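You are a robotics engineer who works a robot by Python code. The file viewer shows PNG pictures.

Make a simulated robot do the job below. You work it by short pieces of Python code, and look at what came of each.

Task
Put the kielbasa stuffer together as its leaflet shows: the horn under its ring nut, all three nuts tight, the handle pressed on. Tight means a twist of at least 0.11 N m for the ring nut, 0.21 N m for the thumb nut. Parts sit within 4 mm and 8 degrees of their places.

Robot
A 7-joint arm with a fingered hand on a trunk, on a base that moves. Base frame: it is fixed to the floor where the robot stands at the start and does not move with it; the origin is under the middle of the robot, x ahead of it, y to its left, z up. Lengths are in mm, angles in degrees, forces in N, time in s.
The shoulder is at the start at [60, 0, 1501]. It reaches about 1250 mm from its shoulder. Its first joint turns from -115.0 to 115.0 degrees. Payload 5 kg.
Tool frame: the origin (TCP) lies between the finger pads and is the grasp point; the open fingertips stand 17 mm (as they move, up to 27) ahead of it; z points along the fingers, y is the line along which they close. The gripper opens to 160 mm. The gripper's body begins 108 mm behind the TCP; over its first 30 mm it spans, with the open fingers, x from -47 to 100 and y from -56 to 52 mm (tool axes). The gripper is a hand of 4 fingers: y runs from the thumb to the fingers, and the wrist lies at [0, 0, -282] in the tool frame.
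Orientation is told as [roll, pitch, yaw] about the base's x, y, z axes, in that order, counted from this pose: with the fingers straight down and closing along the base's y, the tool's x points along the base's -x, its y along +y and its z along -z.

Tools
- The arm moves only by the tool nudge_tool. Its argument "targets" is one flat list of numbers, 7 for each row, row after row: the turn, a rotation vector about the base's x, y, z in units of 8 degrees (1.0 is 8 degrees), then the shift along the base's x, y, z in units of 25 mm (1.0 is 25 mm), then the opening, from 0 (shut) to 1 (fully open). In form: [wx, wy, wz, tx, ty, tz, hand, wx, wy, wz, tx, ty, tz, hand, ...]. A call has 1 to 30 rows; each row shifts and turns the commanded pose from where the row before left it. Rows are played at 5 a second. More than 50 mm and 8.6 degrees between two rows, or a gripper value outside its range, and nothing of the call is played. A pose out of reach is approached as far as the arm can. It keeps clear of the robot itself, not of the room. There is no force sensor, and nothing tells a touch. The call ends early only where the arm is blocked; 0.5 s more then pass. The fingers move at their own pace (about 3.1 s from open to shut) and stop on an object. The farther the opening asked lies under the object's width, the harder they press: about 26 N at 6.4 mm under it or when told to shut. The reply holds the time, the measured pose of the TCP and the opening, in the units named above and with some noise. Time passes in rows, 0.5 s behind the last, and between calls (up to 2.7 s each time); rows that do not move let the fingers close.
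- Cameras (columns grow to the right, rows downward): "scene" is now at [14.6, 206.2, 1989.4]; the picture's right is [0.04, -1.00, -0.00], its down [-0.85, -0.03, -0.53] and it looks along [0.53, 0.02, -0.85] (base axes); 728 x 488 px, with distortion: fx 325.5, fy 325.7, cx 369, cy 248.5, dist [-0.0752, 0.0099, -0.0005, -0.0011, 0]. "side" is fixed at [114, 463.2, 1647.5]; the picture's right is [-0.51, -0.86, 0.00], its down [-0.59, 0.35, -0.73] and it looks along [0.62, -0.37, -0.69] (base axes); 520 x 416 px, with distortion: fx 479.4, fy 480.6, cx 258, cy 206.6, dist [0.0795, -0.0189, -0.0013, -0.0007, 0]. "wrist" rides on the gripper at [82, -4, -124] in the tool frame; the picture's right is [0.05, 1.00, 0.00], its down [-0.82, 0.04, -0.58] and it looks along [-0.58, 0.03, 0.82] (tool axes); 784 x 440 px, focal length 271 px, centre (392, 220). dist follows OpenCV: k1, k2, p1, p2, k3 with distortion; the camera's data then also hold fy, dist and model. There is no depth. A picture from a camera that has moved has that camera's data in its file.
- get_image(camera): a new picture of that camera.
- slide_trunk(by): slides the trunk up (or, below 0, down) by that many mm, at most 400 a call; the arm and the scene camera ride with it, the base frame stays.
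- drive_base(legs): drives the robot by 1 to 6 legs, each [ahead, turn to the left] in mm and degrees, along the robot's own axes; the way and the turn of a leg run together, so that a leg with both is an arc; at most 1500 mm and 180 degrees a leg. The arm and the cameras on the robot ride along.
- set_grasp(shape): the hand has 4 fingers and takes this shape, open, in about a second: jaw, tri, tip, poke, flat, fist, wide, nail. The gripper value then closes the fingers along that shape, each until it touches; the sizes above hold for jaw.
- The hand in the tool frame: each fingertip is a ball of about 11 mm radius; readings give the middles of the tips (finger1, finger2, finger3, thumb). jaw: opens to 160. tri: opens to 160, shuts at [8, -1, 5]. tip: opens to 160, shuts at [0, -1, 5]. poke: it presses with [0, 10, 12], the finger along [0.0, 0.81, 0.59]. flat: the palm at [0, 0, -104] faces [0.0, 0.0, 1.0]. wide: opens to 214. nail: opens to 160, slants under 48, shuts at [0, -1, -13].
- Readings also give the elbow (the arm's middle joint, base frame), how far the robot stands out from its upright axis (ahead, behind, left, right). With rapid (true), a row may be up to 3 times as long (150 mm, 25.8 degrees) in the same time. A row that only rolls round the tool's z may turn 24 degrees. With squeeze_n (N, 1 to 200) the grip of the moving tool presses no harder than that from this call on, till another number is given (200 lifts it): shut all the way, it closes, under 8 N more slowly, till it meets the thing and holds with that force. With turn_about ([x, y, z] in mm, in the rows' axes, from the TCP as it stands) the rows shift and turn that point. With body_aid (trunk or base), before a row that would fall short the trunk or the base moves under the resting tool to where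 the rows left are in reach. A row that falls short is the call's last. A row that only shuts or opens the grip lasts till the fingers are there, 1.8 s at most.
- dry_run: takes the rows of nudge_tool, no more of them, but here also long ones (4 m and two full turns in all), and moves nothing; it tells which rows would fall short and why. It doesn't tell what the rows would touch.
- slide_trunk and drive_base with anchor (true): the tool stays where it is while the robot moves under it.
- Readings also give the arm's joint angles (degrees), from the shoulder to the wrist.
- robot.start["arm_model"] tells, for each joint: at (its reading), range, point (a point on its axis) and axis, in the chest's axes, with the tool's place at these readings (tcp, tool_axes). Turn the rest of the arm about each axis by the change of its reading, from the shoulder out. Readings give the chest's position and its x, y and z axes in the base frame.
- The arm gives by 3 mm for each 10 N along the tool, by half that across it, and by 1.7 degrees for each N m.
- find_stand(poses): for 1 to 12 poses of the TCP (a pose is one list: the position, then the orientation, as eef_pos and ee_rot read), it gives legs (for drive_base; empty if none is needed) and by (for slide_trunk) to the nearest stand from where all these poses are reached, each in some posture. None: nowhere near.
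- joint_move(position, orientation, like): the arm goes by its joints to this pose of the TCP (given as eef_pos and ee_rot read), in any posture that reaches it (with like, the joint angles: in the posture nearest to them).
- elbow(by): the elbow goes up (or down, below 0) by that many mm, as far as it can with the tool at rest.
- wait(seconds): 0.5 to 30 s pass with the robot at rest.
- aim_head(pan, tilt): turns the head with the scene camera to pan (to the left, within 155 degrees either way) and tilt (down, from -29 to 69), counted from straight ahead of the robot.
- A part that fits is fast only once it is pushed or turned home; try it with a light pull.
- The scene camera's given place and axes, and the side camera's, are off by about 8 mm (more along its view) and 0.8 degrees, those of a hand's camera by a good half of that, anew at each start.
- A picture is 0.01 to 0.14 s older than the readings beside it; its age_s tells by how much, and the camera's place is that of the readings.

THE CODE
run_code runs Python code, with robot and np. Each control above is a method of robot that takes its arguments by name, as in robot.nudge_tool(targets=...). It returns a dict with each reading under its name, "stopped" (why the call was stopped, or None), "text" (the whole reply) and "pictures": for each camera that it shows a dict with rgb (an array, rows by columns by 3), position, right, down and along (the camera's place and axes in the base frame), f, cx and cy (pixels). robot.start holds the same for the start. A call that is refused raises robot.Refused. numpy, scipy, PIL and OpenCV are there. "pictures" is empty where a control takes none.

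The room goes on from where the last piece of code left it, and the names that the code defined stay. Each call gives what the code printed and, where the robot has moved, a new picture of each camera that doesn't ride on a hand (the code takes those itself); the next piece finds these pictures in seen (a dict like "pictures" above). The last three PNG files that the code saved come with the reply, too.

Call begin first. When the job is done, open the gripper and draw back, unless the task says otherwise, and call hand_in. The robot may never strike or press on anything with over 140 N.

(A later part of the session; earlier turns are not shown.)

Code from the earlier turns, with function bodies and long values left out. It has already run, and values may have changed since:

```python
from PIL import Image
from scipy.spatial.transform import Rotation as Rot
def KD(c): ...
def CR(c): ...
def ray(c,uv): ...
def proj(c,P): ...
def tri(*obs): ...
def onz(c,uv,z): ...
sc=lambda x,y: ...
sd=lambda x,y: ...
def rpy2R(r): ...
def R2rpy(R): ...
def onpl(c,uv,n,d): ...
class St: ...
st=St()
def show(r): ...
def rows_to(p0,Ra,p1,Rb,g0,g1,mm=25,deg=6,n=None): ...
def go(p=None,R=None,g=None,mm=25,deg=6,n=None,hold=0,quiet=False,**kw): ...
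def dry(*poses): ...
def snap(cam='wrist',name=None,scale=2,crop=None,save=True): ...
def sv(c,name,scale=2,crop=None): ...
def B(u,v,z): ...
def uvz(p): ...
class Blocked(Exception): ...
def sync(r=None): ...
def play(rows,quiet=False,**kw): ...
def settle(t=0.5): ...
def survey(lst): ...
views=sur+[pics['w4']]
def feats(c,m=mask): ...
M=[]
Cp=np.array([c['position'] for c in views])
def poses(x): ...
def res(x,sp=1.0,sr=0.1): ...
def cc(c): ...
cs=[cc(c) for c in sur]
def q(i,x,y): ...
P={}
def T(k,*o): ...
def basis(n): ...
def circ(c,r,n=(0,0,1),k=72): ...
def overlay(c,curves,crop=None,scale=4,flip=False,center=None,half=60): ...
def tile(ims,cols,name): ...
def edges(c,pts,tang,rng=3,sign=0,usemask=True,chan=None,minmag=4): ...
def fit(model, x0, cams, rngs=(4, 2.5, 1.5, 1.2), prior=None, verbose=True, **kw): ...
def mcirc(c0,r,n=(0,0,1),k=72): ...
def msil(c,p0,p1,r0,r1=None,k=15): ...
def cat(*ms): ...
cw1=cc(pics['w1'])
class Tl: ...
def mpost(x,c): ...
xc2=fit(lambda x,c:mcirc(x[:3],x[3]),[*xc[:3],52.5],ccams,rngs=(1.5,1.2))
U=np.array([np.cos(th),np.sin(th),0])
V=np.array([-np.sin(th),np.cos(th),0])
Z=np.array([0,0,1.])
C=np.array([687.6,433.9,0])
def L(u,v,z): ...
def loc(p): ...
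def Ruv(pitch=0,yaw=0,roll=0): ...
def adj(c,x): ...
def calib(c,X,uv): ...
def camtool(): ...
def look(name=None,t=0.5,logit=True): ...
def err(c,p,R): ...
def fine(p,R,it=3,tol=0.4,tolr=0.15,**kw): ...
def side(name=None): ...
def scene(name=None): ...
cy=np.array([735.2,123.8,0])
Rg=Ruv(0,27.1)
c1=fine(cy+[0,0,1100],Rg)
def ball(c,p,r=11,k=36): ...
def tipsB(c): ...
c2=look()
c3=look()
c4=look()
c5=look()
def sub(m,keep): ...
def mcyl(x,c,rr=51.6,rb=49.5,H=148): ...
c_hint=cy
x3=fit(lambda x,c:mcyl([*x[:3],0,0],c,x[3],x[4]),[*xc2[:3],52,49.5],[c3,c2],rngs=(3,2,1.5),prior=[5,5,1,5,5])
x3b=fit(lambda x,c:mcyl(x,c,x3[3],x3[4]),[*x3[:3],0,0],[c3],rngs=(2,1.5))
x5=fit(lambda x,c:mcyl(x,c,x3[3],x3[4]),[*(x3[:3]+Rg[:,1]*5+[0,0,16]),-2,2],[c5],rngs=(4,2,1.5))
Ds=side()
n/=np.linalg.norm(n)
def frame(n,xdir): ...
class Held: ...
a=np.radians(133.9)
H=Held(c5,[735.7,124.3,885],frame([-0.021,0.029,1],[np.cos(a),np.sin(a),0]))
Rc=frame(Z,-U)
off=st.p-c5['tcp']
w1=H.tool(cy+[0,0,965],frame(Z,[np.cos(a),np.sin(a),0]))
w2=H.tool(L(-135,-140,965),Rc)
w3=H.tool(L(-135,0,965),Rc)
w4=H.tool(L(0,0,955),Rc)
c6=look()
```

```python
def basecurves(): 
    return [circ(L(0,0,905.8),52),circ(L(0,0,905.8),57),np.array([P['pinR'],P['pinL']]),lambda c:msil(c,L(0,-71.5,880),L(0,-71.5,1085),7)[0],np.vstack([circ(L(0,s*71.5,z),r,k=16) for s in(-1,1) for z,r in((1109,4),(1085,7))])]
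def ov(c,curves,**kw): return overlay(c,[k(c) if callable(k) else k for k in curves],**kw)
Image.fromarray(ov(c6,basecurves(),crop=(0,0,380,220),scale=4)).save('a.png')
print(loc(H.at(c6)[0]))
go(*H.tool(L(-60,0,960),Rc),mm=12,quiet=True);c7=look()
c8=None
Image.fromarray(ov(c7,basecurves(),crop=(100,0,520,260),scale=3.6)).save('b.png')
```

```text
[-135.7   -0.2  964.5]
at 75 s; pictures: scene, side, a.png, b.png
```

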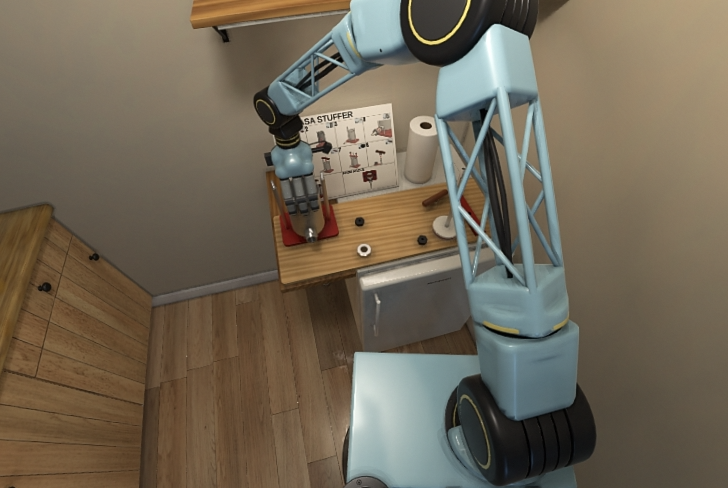

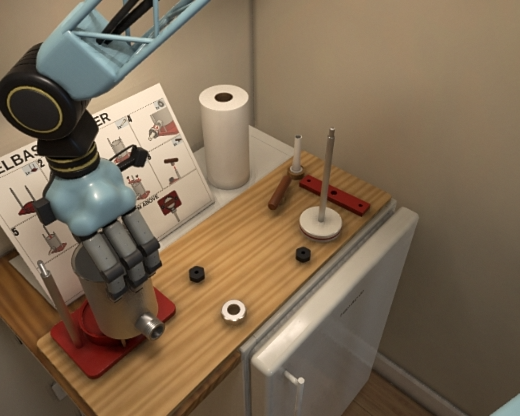

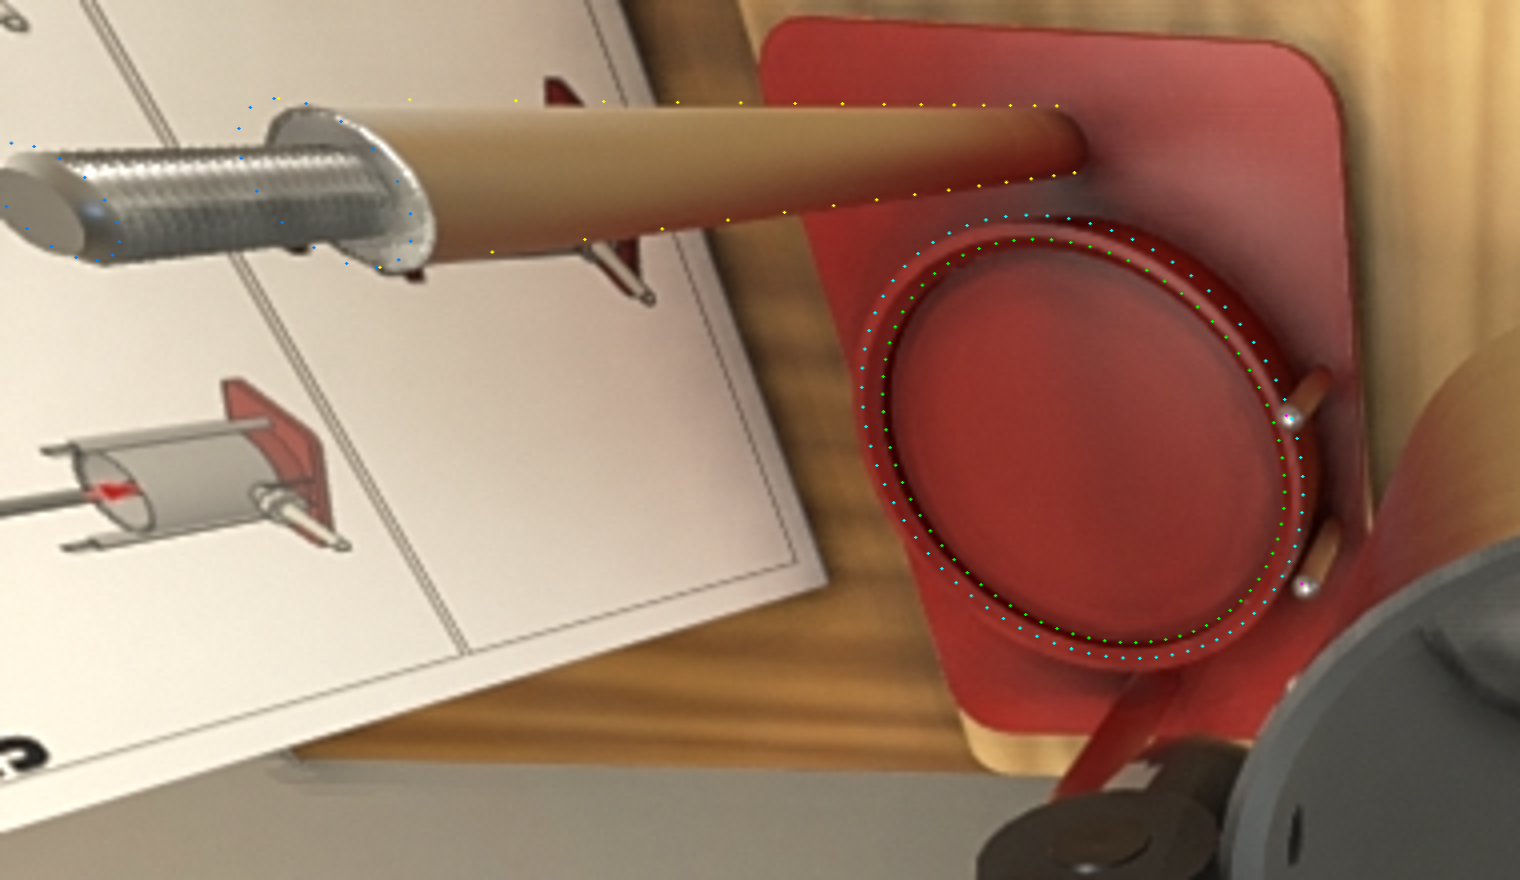

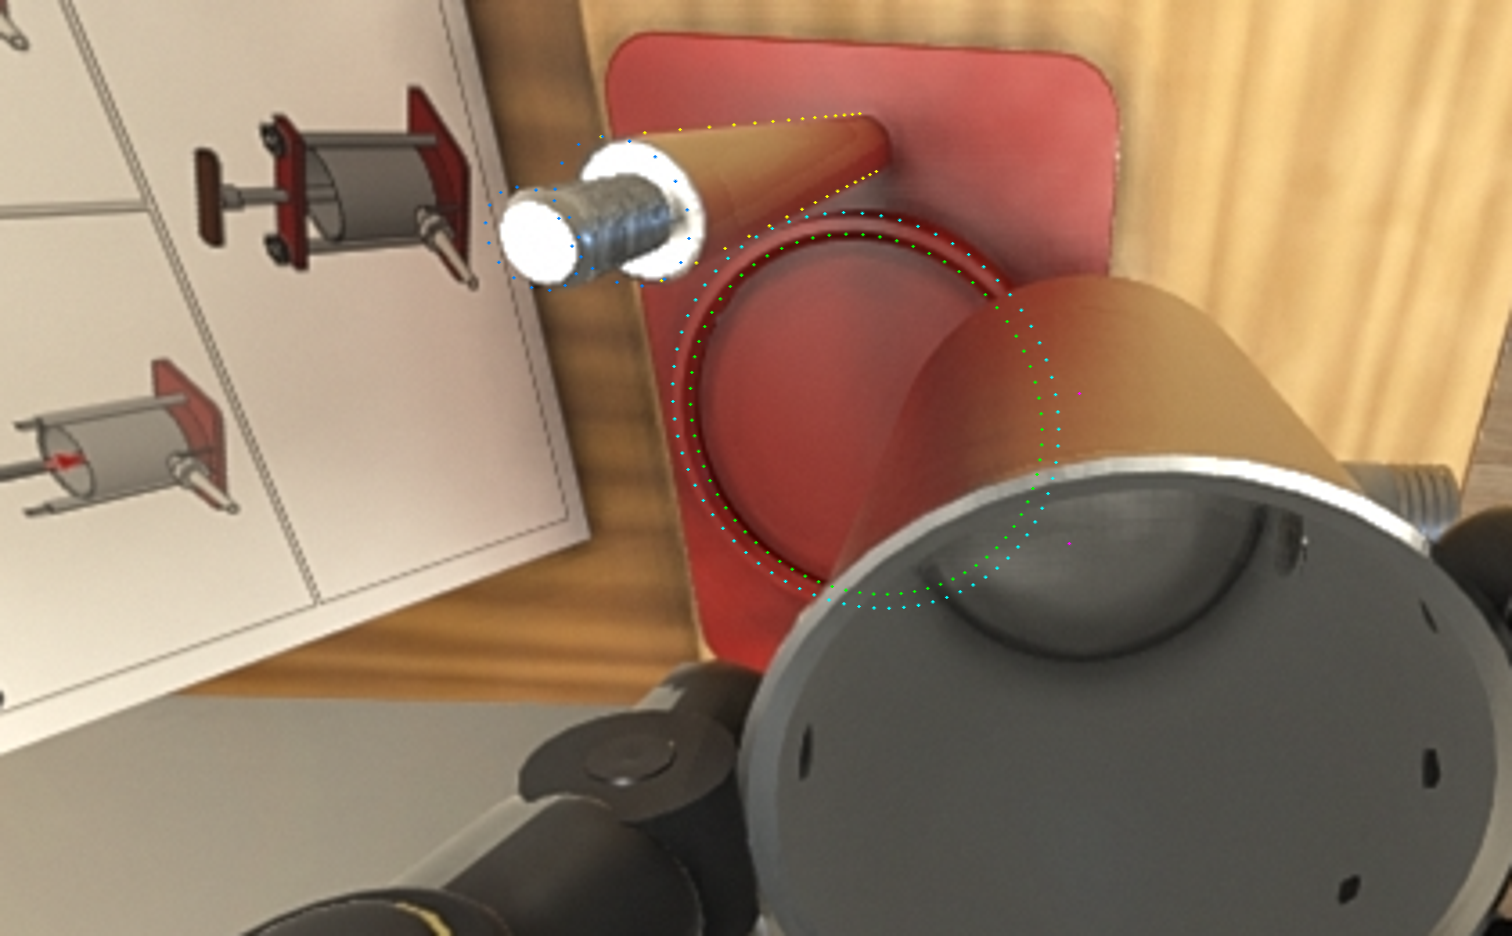

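```python
go(*H.tool(L(0,0,955),Rc),mm=10,quiet=True)
c=fine(*H.tool(L(0,0,955),Rc),it=1,tol=0.8)
go(st.p+[0,0,-33],mm=6,quiet=True)
c8=fine(*H.tool(L(0,0,922),Rc),it=2,tol=0.8)
pb,Rb=H.at(c8);print(loc(pb))
cur=[circ(pb,49.5,Rb[:,2]),circ(pb+Rb@[82,0,28],16,Rb[:,0],24),np.array([P['pinR'],P['pinL']])]
Ds=side();Sc=scene()
tile([ov(Ds,cur,center=L(-30,0,920),half=48,scale=8),ov(Sc,cur,center=L(-30,0,920),half=32,scale=12)],2,'a')
Image.fromarray(ov(c8,basecurves()+cur[:1],crop=(240,0,580,260),scale=3.6)).save('b.png')
```

```text
fine 1 [   4.01   -1.87 1083.47] err [-0.04  0.81 -0.28] [-0.07  0.02 -0.31]
fine 2 [   4.35   -1.41 1050.17] err [-0.24  0.26  0.02] [-0.06 -0.2   0.19]
[ -0.2  -0.1 922. ]
at 83 s; pictures: scene, side, a.png, b.png
```

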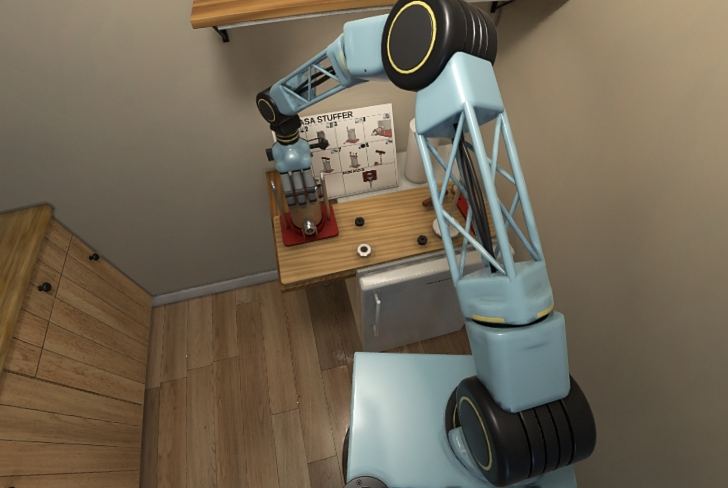

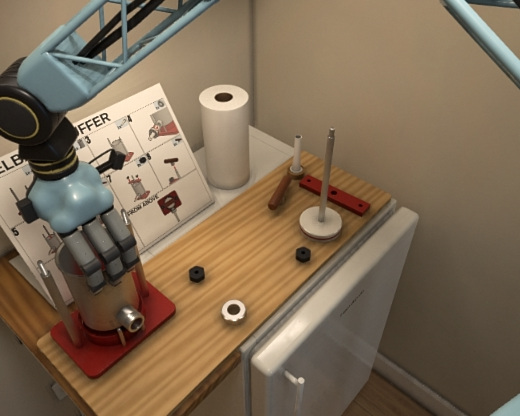

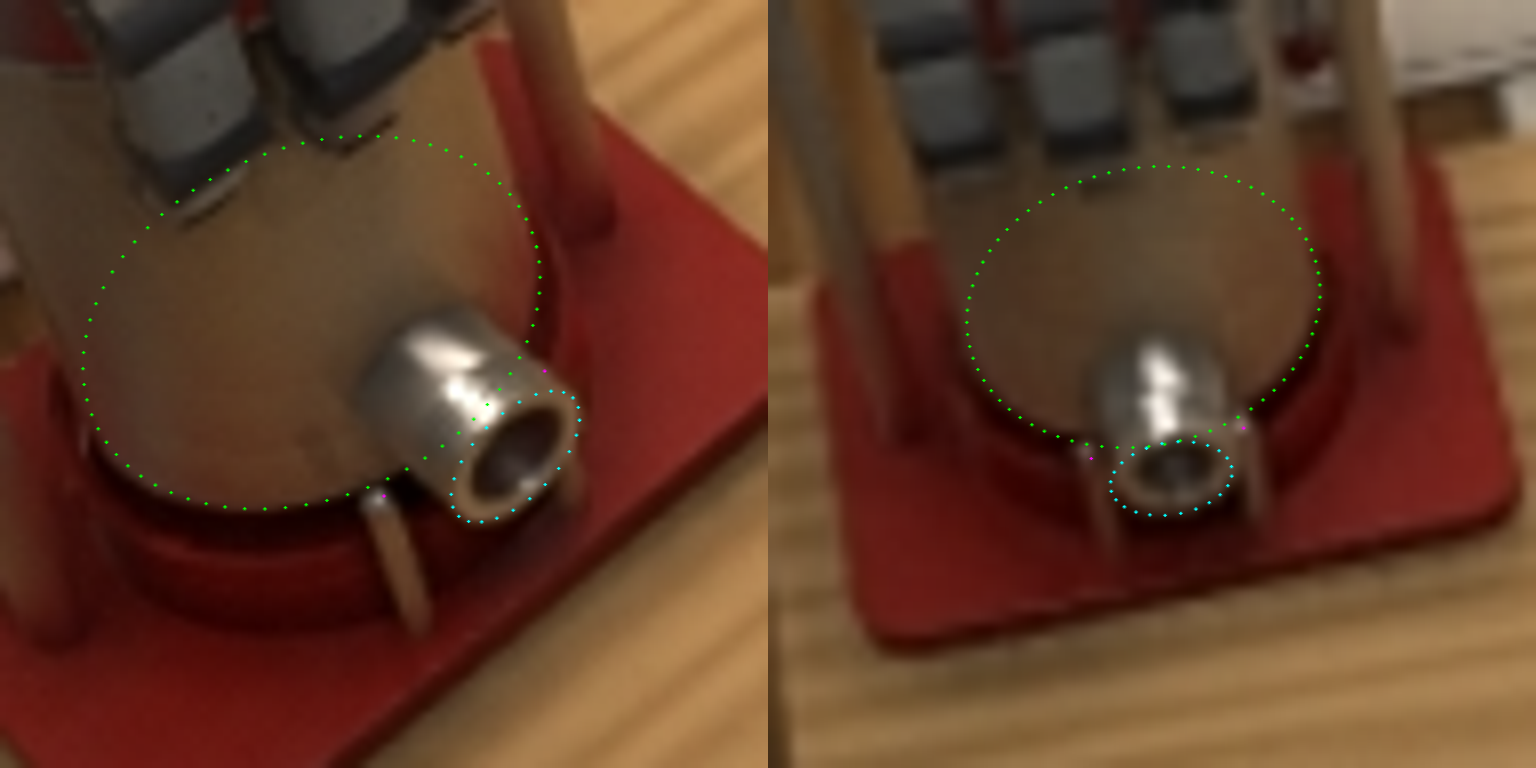

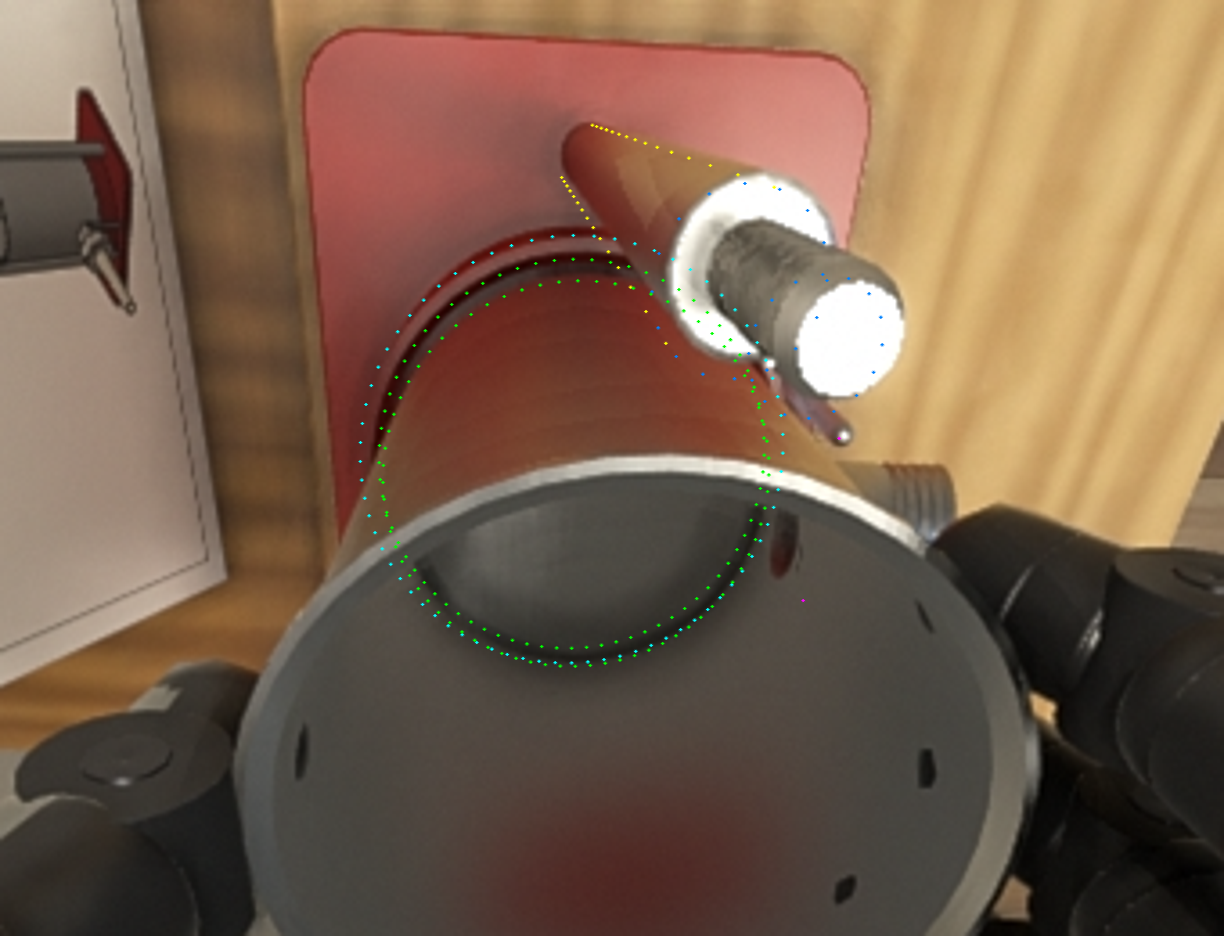

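```python
def probe(d,steps,stop=2.0,held=None,verbose=True,**kw):
    d=np.array(d,float);d/=np.linalg.norm(d);c0=look(t=0.5);o=st.p-c0['tcp'];R_0=st.R.copy();out=[c0]
    for s in steps:
        go(st.p+d*s,mm=4,quiet=True,**kw);c=look(t=0.5,logit=True);e=st.p-o-c['tcp'];out.append(c)
        w=Rot.from_matrix(c['R']@c0['R'].T).as_rotvec(degrees=True)
        if verbose:
            with np.printoptions(precision=2): print(loc(held.at(c)[0] if held else c['tcp']),'lag %.2f'%(e@d),'side',np.array([e@U,e@V,e[2]]),'rot',np.array([w@U,w@V,w[2]]),c['open'])
        if e@d>stop: break
    return out
o=probe(-Z,[10,4,3,3,2,2,2,2,2,2],held=H,stop=1.8)
c9=o[-1]
pb,Rb=H.at(c9)
cur=[circ(pb,49.5,Rb[:,2]),circ(pb+Rb@[82,0,28],16,Rb[:,0],24),np.array([P['pinR'],P['pinL']])]
Ds=side();Sc=scene()
tile([ov(Ds,cur,center=L(-30,0,920),half=48,scale=8),ov(Sc,cur,center=L(-30,0,920),half=32,scale=12)],2,'a')
Image.fromarray(ov(c9,[],crop=(240,0,580,320),scale=3)).save('b.png')
```

```text
[  0.62   0.52 911.87] lag -0.14 side [-1.23 -0.68  0.14] rot [-0.04  0.17 -0.01] 88.3
[  0.18  -0.16 907.36] lag -0.65 side [-0.87  0.29  0.65] rot [ 0.08  0.21 -0.07] 88.3
[ -0.08   0.49 904.6 ] lag -0.40 side [-0.33 -0.57  0.4 ] rot [-0.01  0.09 -0.02] 87.9
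[ -0.13  -0.29 905.69] lag 3.70 side [ 0.18  0.1  -3.7 ] rot [-0.06 -0.12  0.02] 87.9
at 88 s; pictures: scene, side, a.png, b.png
```

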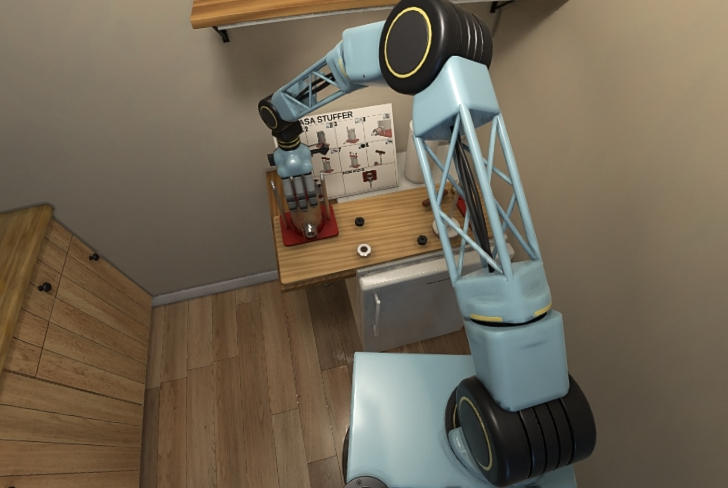

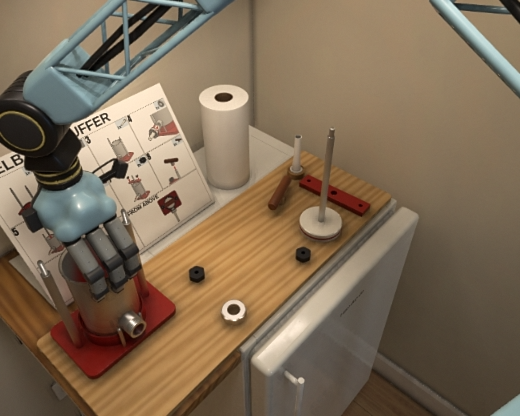

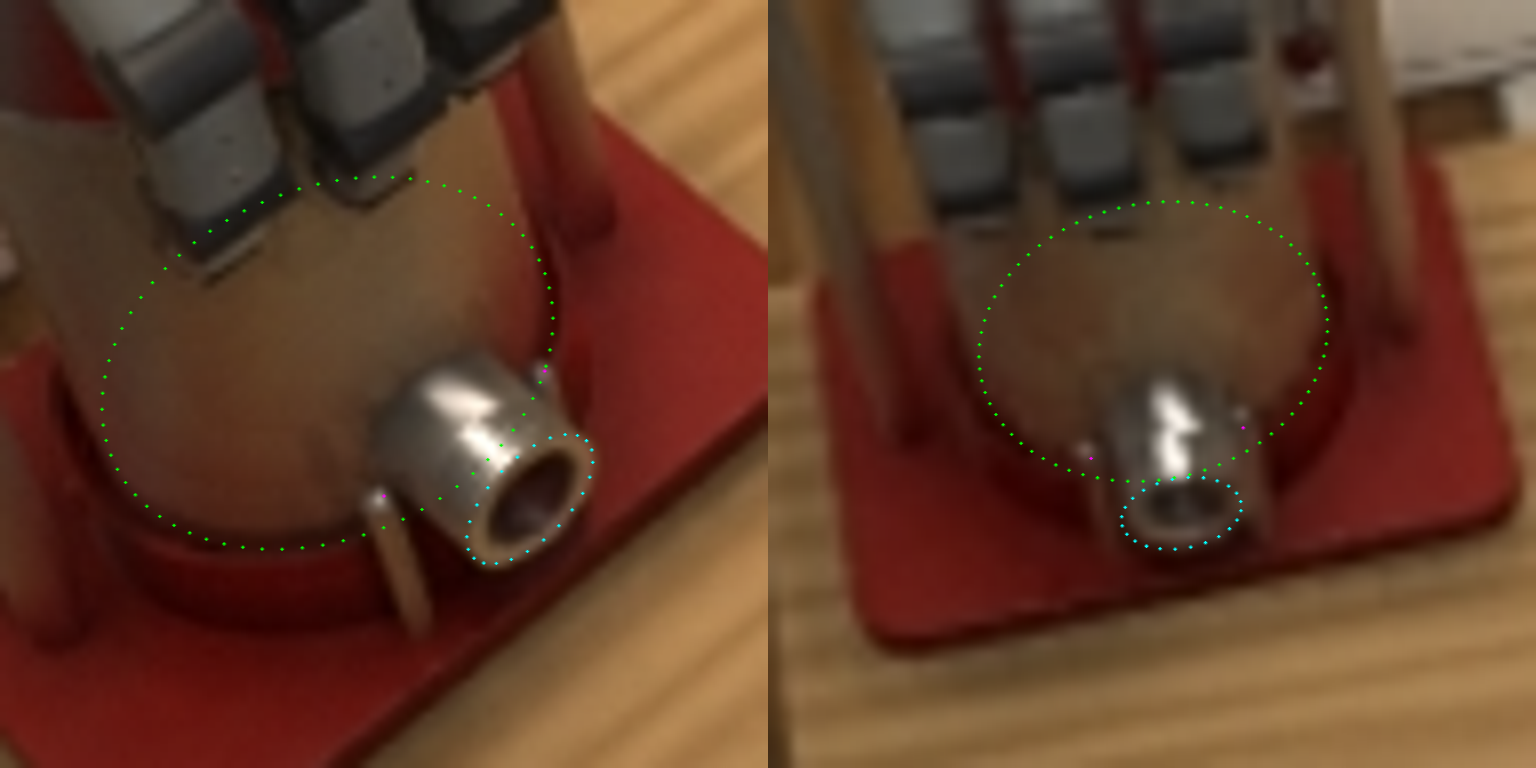

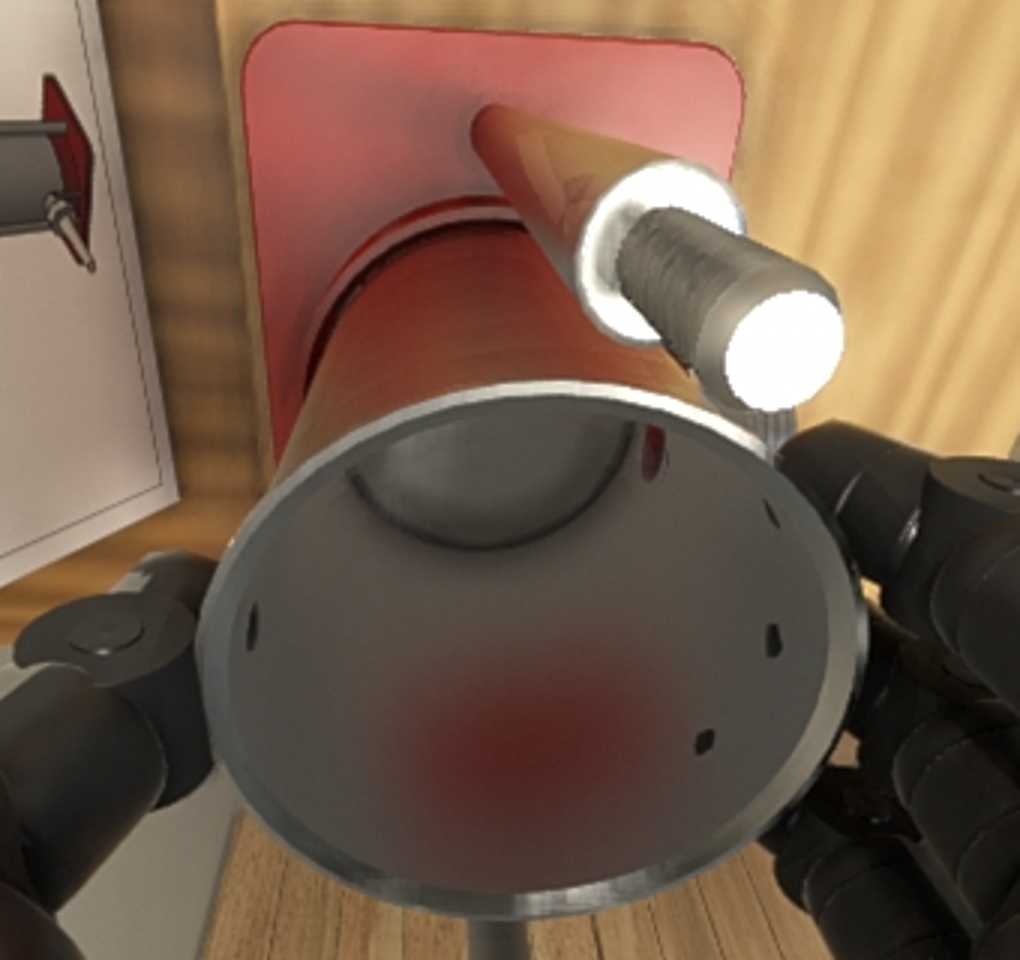

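```python
cv_=[cc(c) for c in views]
Q=np.array([loc(tri((cv_[i],ua),(cv_[j],ub))[0]) for i,j,ua,ub,_ in M if np.linalg.norm(Cp[i]-Cp[j])>100])
k=(Q[:,0]>-195)&(Q[:,0]<50)&(Q[:,1]>-640)&(Q[:,1]<110)&(Q[:,2]<900)&(Q[:,2]>840)
print(np.sort(Q[k][:,2]))
# board edges
def mline(p0,p1,k=25):
    t=np.linspace(0,1,k)[:,None];p0=np.array(p0);p1=np.array(p1);return p0+(p1-p0)*t,np.tile((p1-p0)/np.linalg.norm(p1-p0),(k,1))
xb=fit(lambda x,c:mline(L(x[0],-380,x[2]),L(x[1],-90,x[2])),[66,66,868],[cs[0],cs[1],cs[2],cs[5],cs[6],cs[7],c1],rngs=(4,2,1.5))
# cylinder bottom before the grasp
def mb(x,c):
    w=c['position']-cy;w[2]=0;w/=np.linalg.norm(w);return sub(mcirc(x[:3],x[3]),circ(np.zeros(3),1)@w>0.5)
xb=fit(mb,[735.2,123.8,864,49.5],[c1,c2,c3,cs[0],cs[1],cs[2],cs[5],cs[7],cw1],rngs=(2,1.5),prior=[.5,.5,10,3],minmag=2)
Tl([c6,c7,cs[1],cs[0]],L(0,0,905),(64,64),6,2,'a',[circ(L(0,0,907),52.5),circ(L(0,0,900),52.5)]);
```

```text
[845.3 846.  848.1 848.8 850.5 853.5 853.7 854.2 854.2 854.4 856.1 856.2 856.8 857.1 857.4 858.5 859.  859.1 859.2 860.  860.3 860.3 860.4 860.7 860.8 860.8
 860.9 861.  861.  861.3 861.5 861.6 861.9 862.  862.  862.  862.  862.2 862.5 862.6 862.6 862.7 862.8 863.1 863.1 863.4 863.4 863.6 863.6 863.7 863.8 863.9
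 864.  864.  864.2 864.3 864.4 864.4 864.7 864.7 864.8 864.8 864.9 865.  865.2 865.3 865.3 865.3 865.3 865.4 865.5 865.7 865.7 865.8 865.8 865.9 865.9 865.9
 866.  866.2 866.2 866.3 866.3 866.4 866.4 866.4 866.5 866.5 866.5 866.6 866.6 866.7 866.7 866.9 866.9 867.  867.  867.1 867.2 867.2 867.2 867.2 867.2 867.3
 867.3 867.3 867.3 867.3 867.4 867.5 867.6 867.7 867.8 867.8 867.8 867.8 867.9 867.9 867.9 867.9 868.  868.1 868.1 868.3 868.3 868.4 868.4 868.4 868.5 868.6
 868.7 868.7 868.8 868.9 868.9 868.9 868.9 869.  869.2 869.3 869.3 869.3 869.4 869.4 869.4 869.4 869.5 869.6 869.6 869.6 869.6 869.7 869.7 869.7 869.7 869.7
 869.7 869.8 869.8 869.8 869.9 870.  870.  870.2 870.2 870.3 870.4 870.5 870.5 870.6 870.6 870.6 870.7 870.8 870.9 870.9 870.9 871.  871.  871.1 871.2 871.2
 871.3 871.3 871.6 871.8 871.9 871.9 871.9 872.  872.  872.2 872.3 872.4 872.5 872.5 872.5 872.9 872.9 873.1 873.2 873.3 873.3 873.3 873.3 873.4 873.4 873.5
 873.5 873.7 873.7 873.9 873.9 873.9 874.  874.1 874.2 874.3 874.3 874.3 874.4 874.5 874.7 874.8 874.9 875.  875.1 875.1 875.3 875.3 875.4 875.4 875.6 875.6
 875.8 875.8 876.  876.  876.  876.2 876.4 876.4 876.7 876.7 877.  877.1 877.3 877.4 877.5 878.2 878.3 878.4 878.8 879.  879.2 879.2 879.2 879.2 879.4 879.5
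 879.6 879.7 879.9 880.  880.  880.1 880.2 880.2 880.3 880.5 880.8 880.8 881.2 881.3 881.3 881.4 881.6 881.7 882.2 882.3 882.7 882.7 882.9 883.  883.1 883.1
 883.1 883.2 883.4 883.4 883.4 883.5 883.6 884.  884.4 884.7 884.7 884.9 885.2 885.4 885.6 885.8 885.8 885.8 885.8 885.8 885.8 886.1 886.2 886.2 886.2 886.3
 886.4 886.4 886.4 886.4 886.6 886.9 887.2 887.3 887.4 887.5 887.7 887.7 887.8 887.8 887.8 887.8 887.9 888.1 888.1 888.4 888.8 888.8 888.8 889.  889.2 889.3
 890.1 890.2 890.4 890.5 890.5 890.5 890.5 890.7 891.1 891.4 892.  892.  892.4 893.3 893.7 893.9 894.1 894.3 894.3 894.5 895.5 895.6 896.  896.9 897.2 897.2
 897.4 897.4 897.4 897.5 897.5 898.3 898.5 899.5]
fit [ 61.85  76.41 873.32] n 79 med 0.58
fit [735.94 124.43 868.22  50.  ] n 190 med 0.37
at 88 s; pictures: a.png
```

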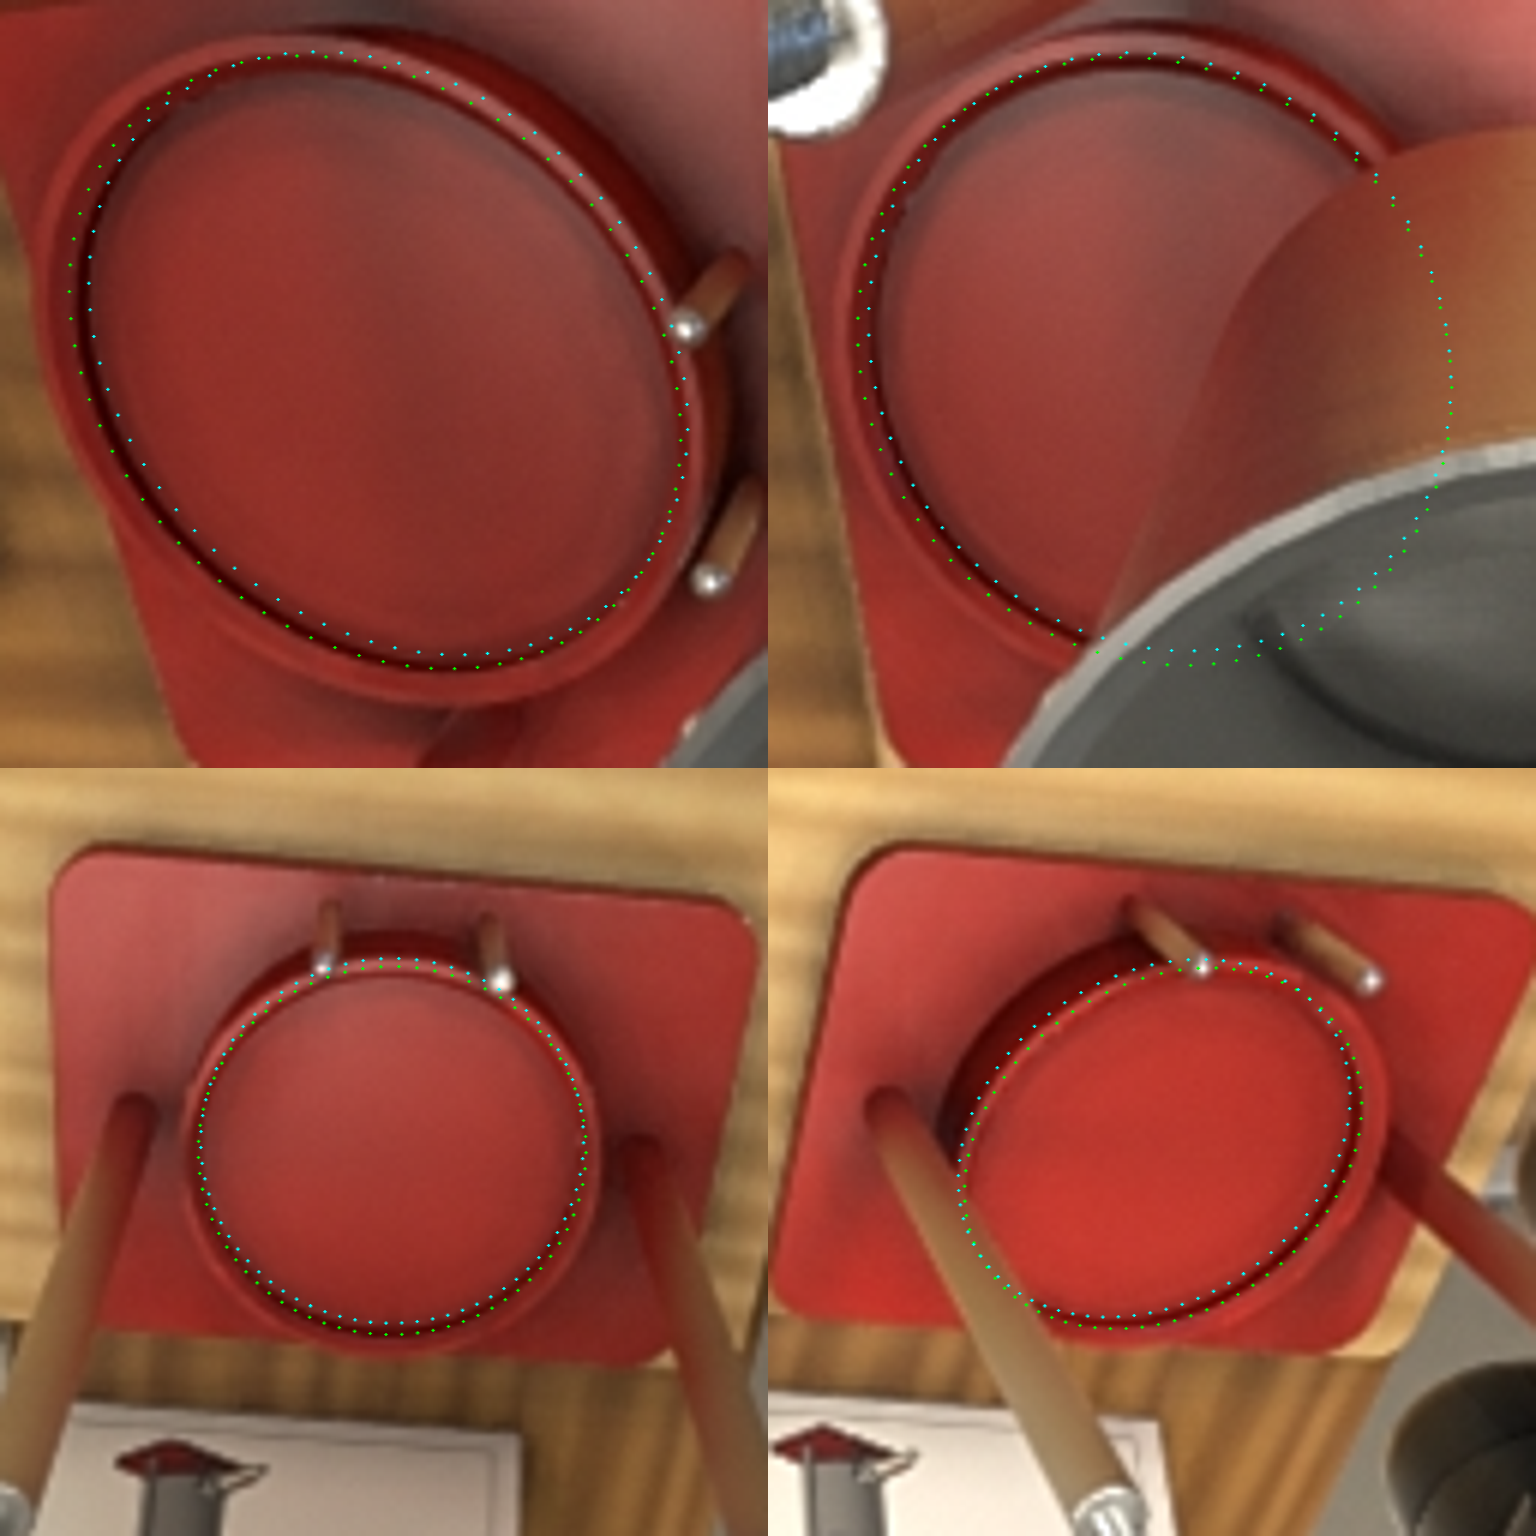

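```python
def mring(x,c):
    w=c['position']-C;w[2]=0;w/=np.linalg.norm(w);k=circ(np.zeros(3),1)@w
    return cat(sub(mcirc([x[0],x[1],x[2]],x[3]),(k>-0.2)),sub(mcirc([x[0],x[1],x[4]],x[5]),k<-0.4),sub(mcirc([x[0],x[1],x[2]],x[5]),k>0.3))
xx=fit(mring,[687.6,433.9,910,56.5,902,52],[c6,cs[1],cs[0],cs[2],cs[3],cs[4]],rngs=(1.2,1,1),minmag=2)
Tl([c6,cs[0]],L(0,0,905),(64,64),6,2,'a',[lambda c:mring(xx,c)[0]]);
go(st.p+[0,0,2.5],quiet=True)
go(g=0.72,hold=3,quiet=True);go(g=0.8,hold=2,quiet=True)
d1=look()
go(st.p+[0,0,60],mm=10,quiet=True);d2=look()
go(st.p+[0,0,60],mm=15,quiet=True);d3=look()
tile([ov(c,[circ(L(0,0,1053),52.1)],crop=(250,30,560,330),scale=2.5) for c in (d1,d2)],2,'b')
```

```text
fit [687.04 433.86 912.2   56.29 901.72  53.43] n 463 med 0.27
at 97 s; pictures: scene, side, a.png, b.png
```

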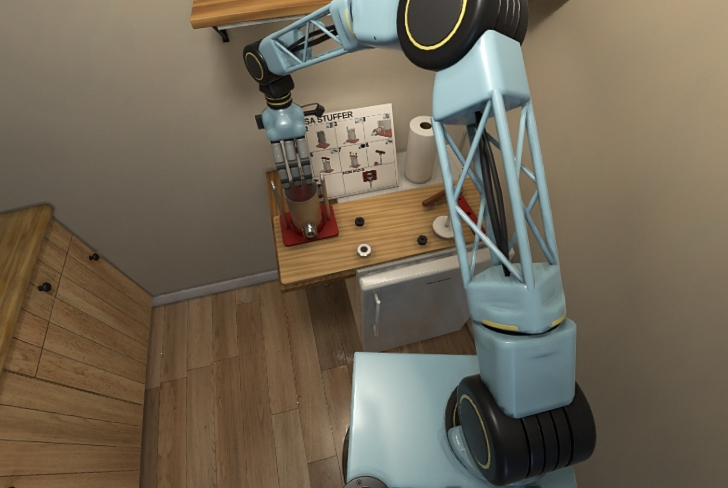

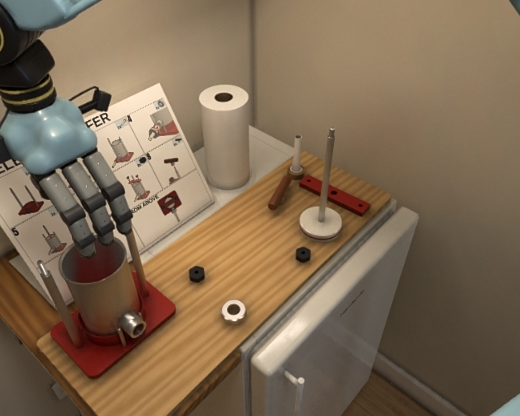

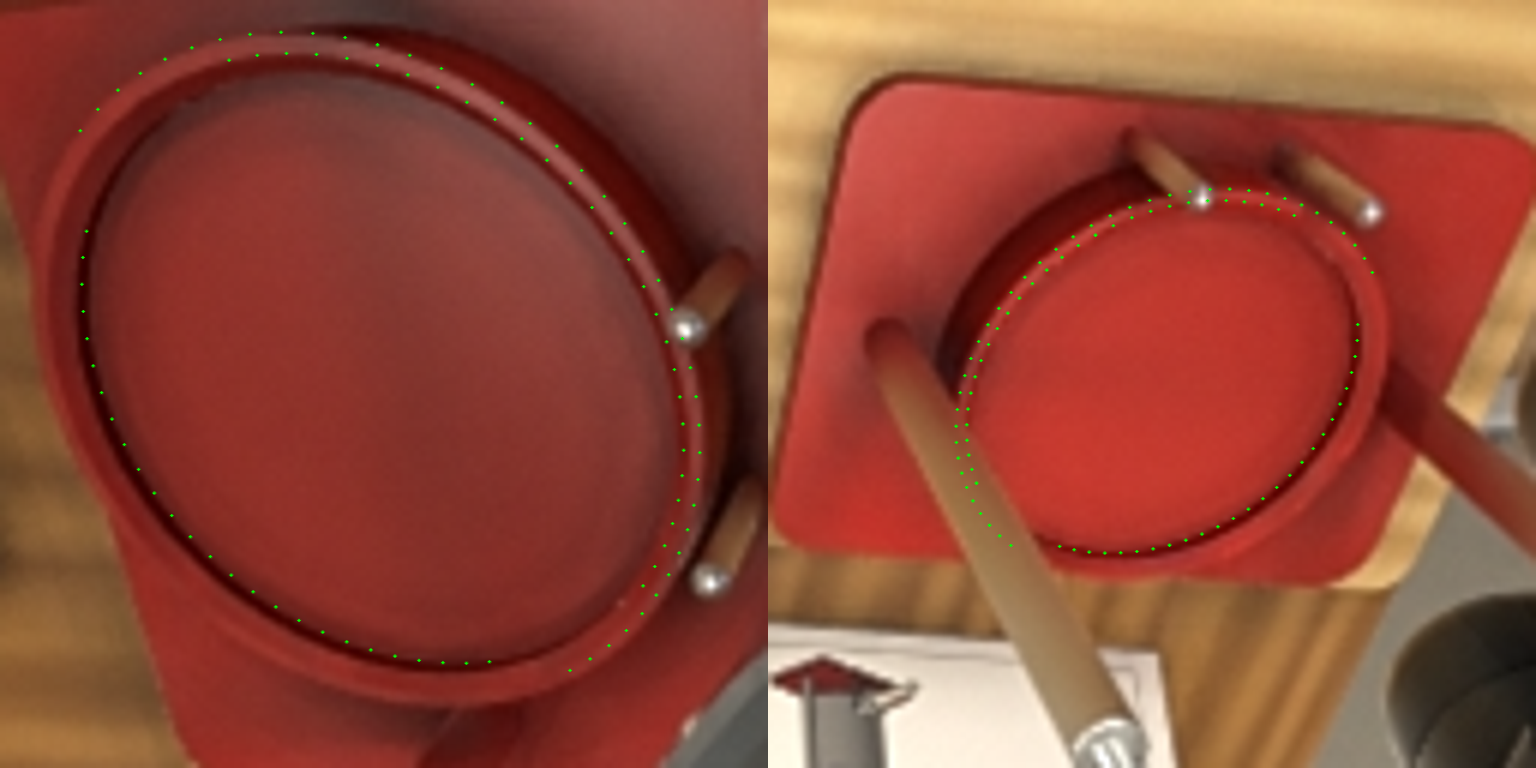

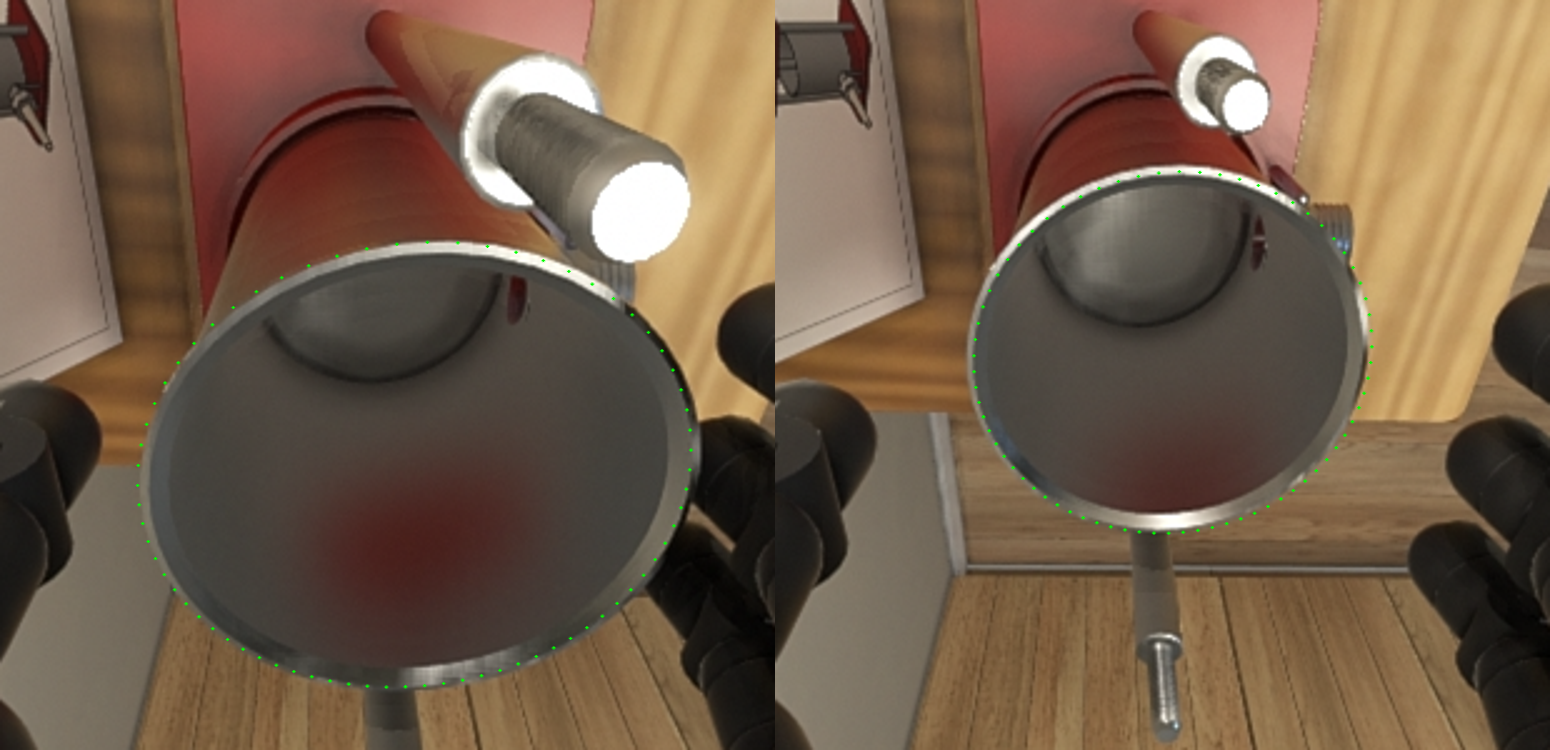

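```python
go(L(-170,0,1160),g=1.0,quiet=True)
go(L(-190,0,1130),Ruv(10,0),quiet=True)
sp=[]
for (u,v,z,pit,yaw) in [(-150,0,1000,20,0),(-135,0,955,32,0),(-150,-60,965,15,40),(-170,-150,950,0,20),(-130,-170,945,0,-25)]:
    go(L(u,v,z),Ruv(pit,yaw),quiet=True,mm=20);sp.append(look())
show(st.last)
ts=Tl(sp[:4],L(-75,0,932),(64,48),6,2,'a');tr=Tl([sp[2],sp[3],sp[4],c3],P['ring'],(64,48),6,2,'b')
```

```text
t 113.7 pos [612.7, 231.0, 943.7] rot [0.0, 0.0, -8.1] open 159.6 err [ 0.4 -2.6 -1.3] [0.  0.  0.1] stop None q [-56.7, 54.5, -43.8, 112.8, -118.6, -40.0, 71.3]
at 114 s; pictures: scene, side, a.png, b.png
```

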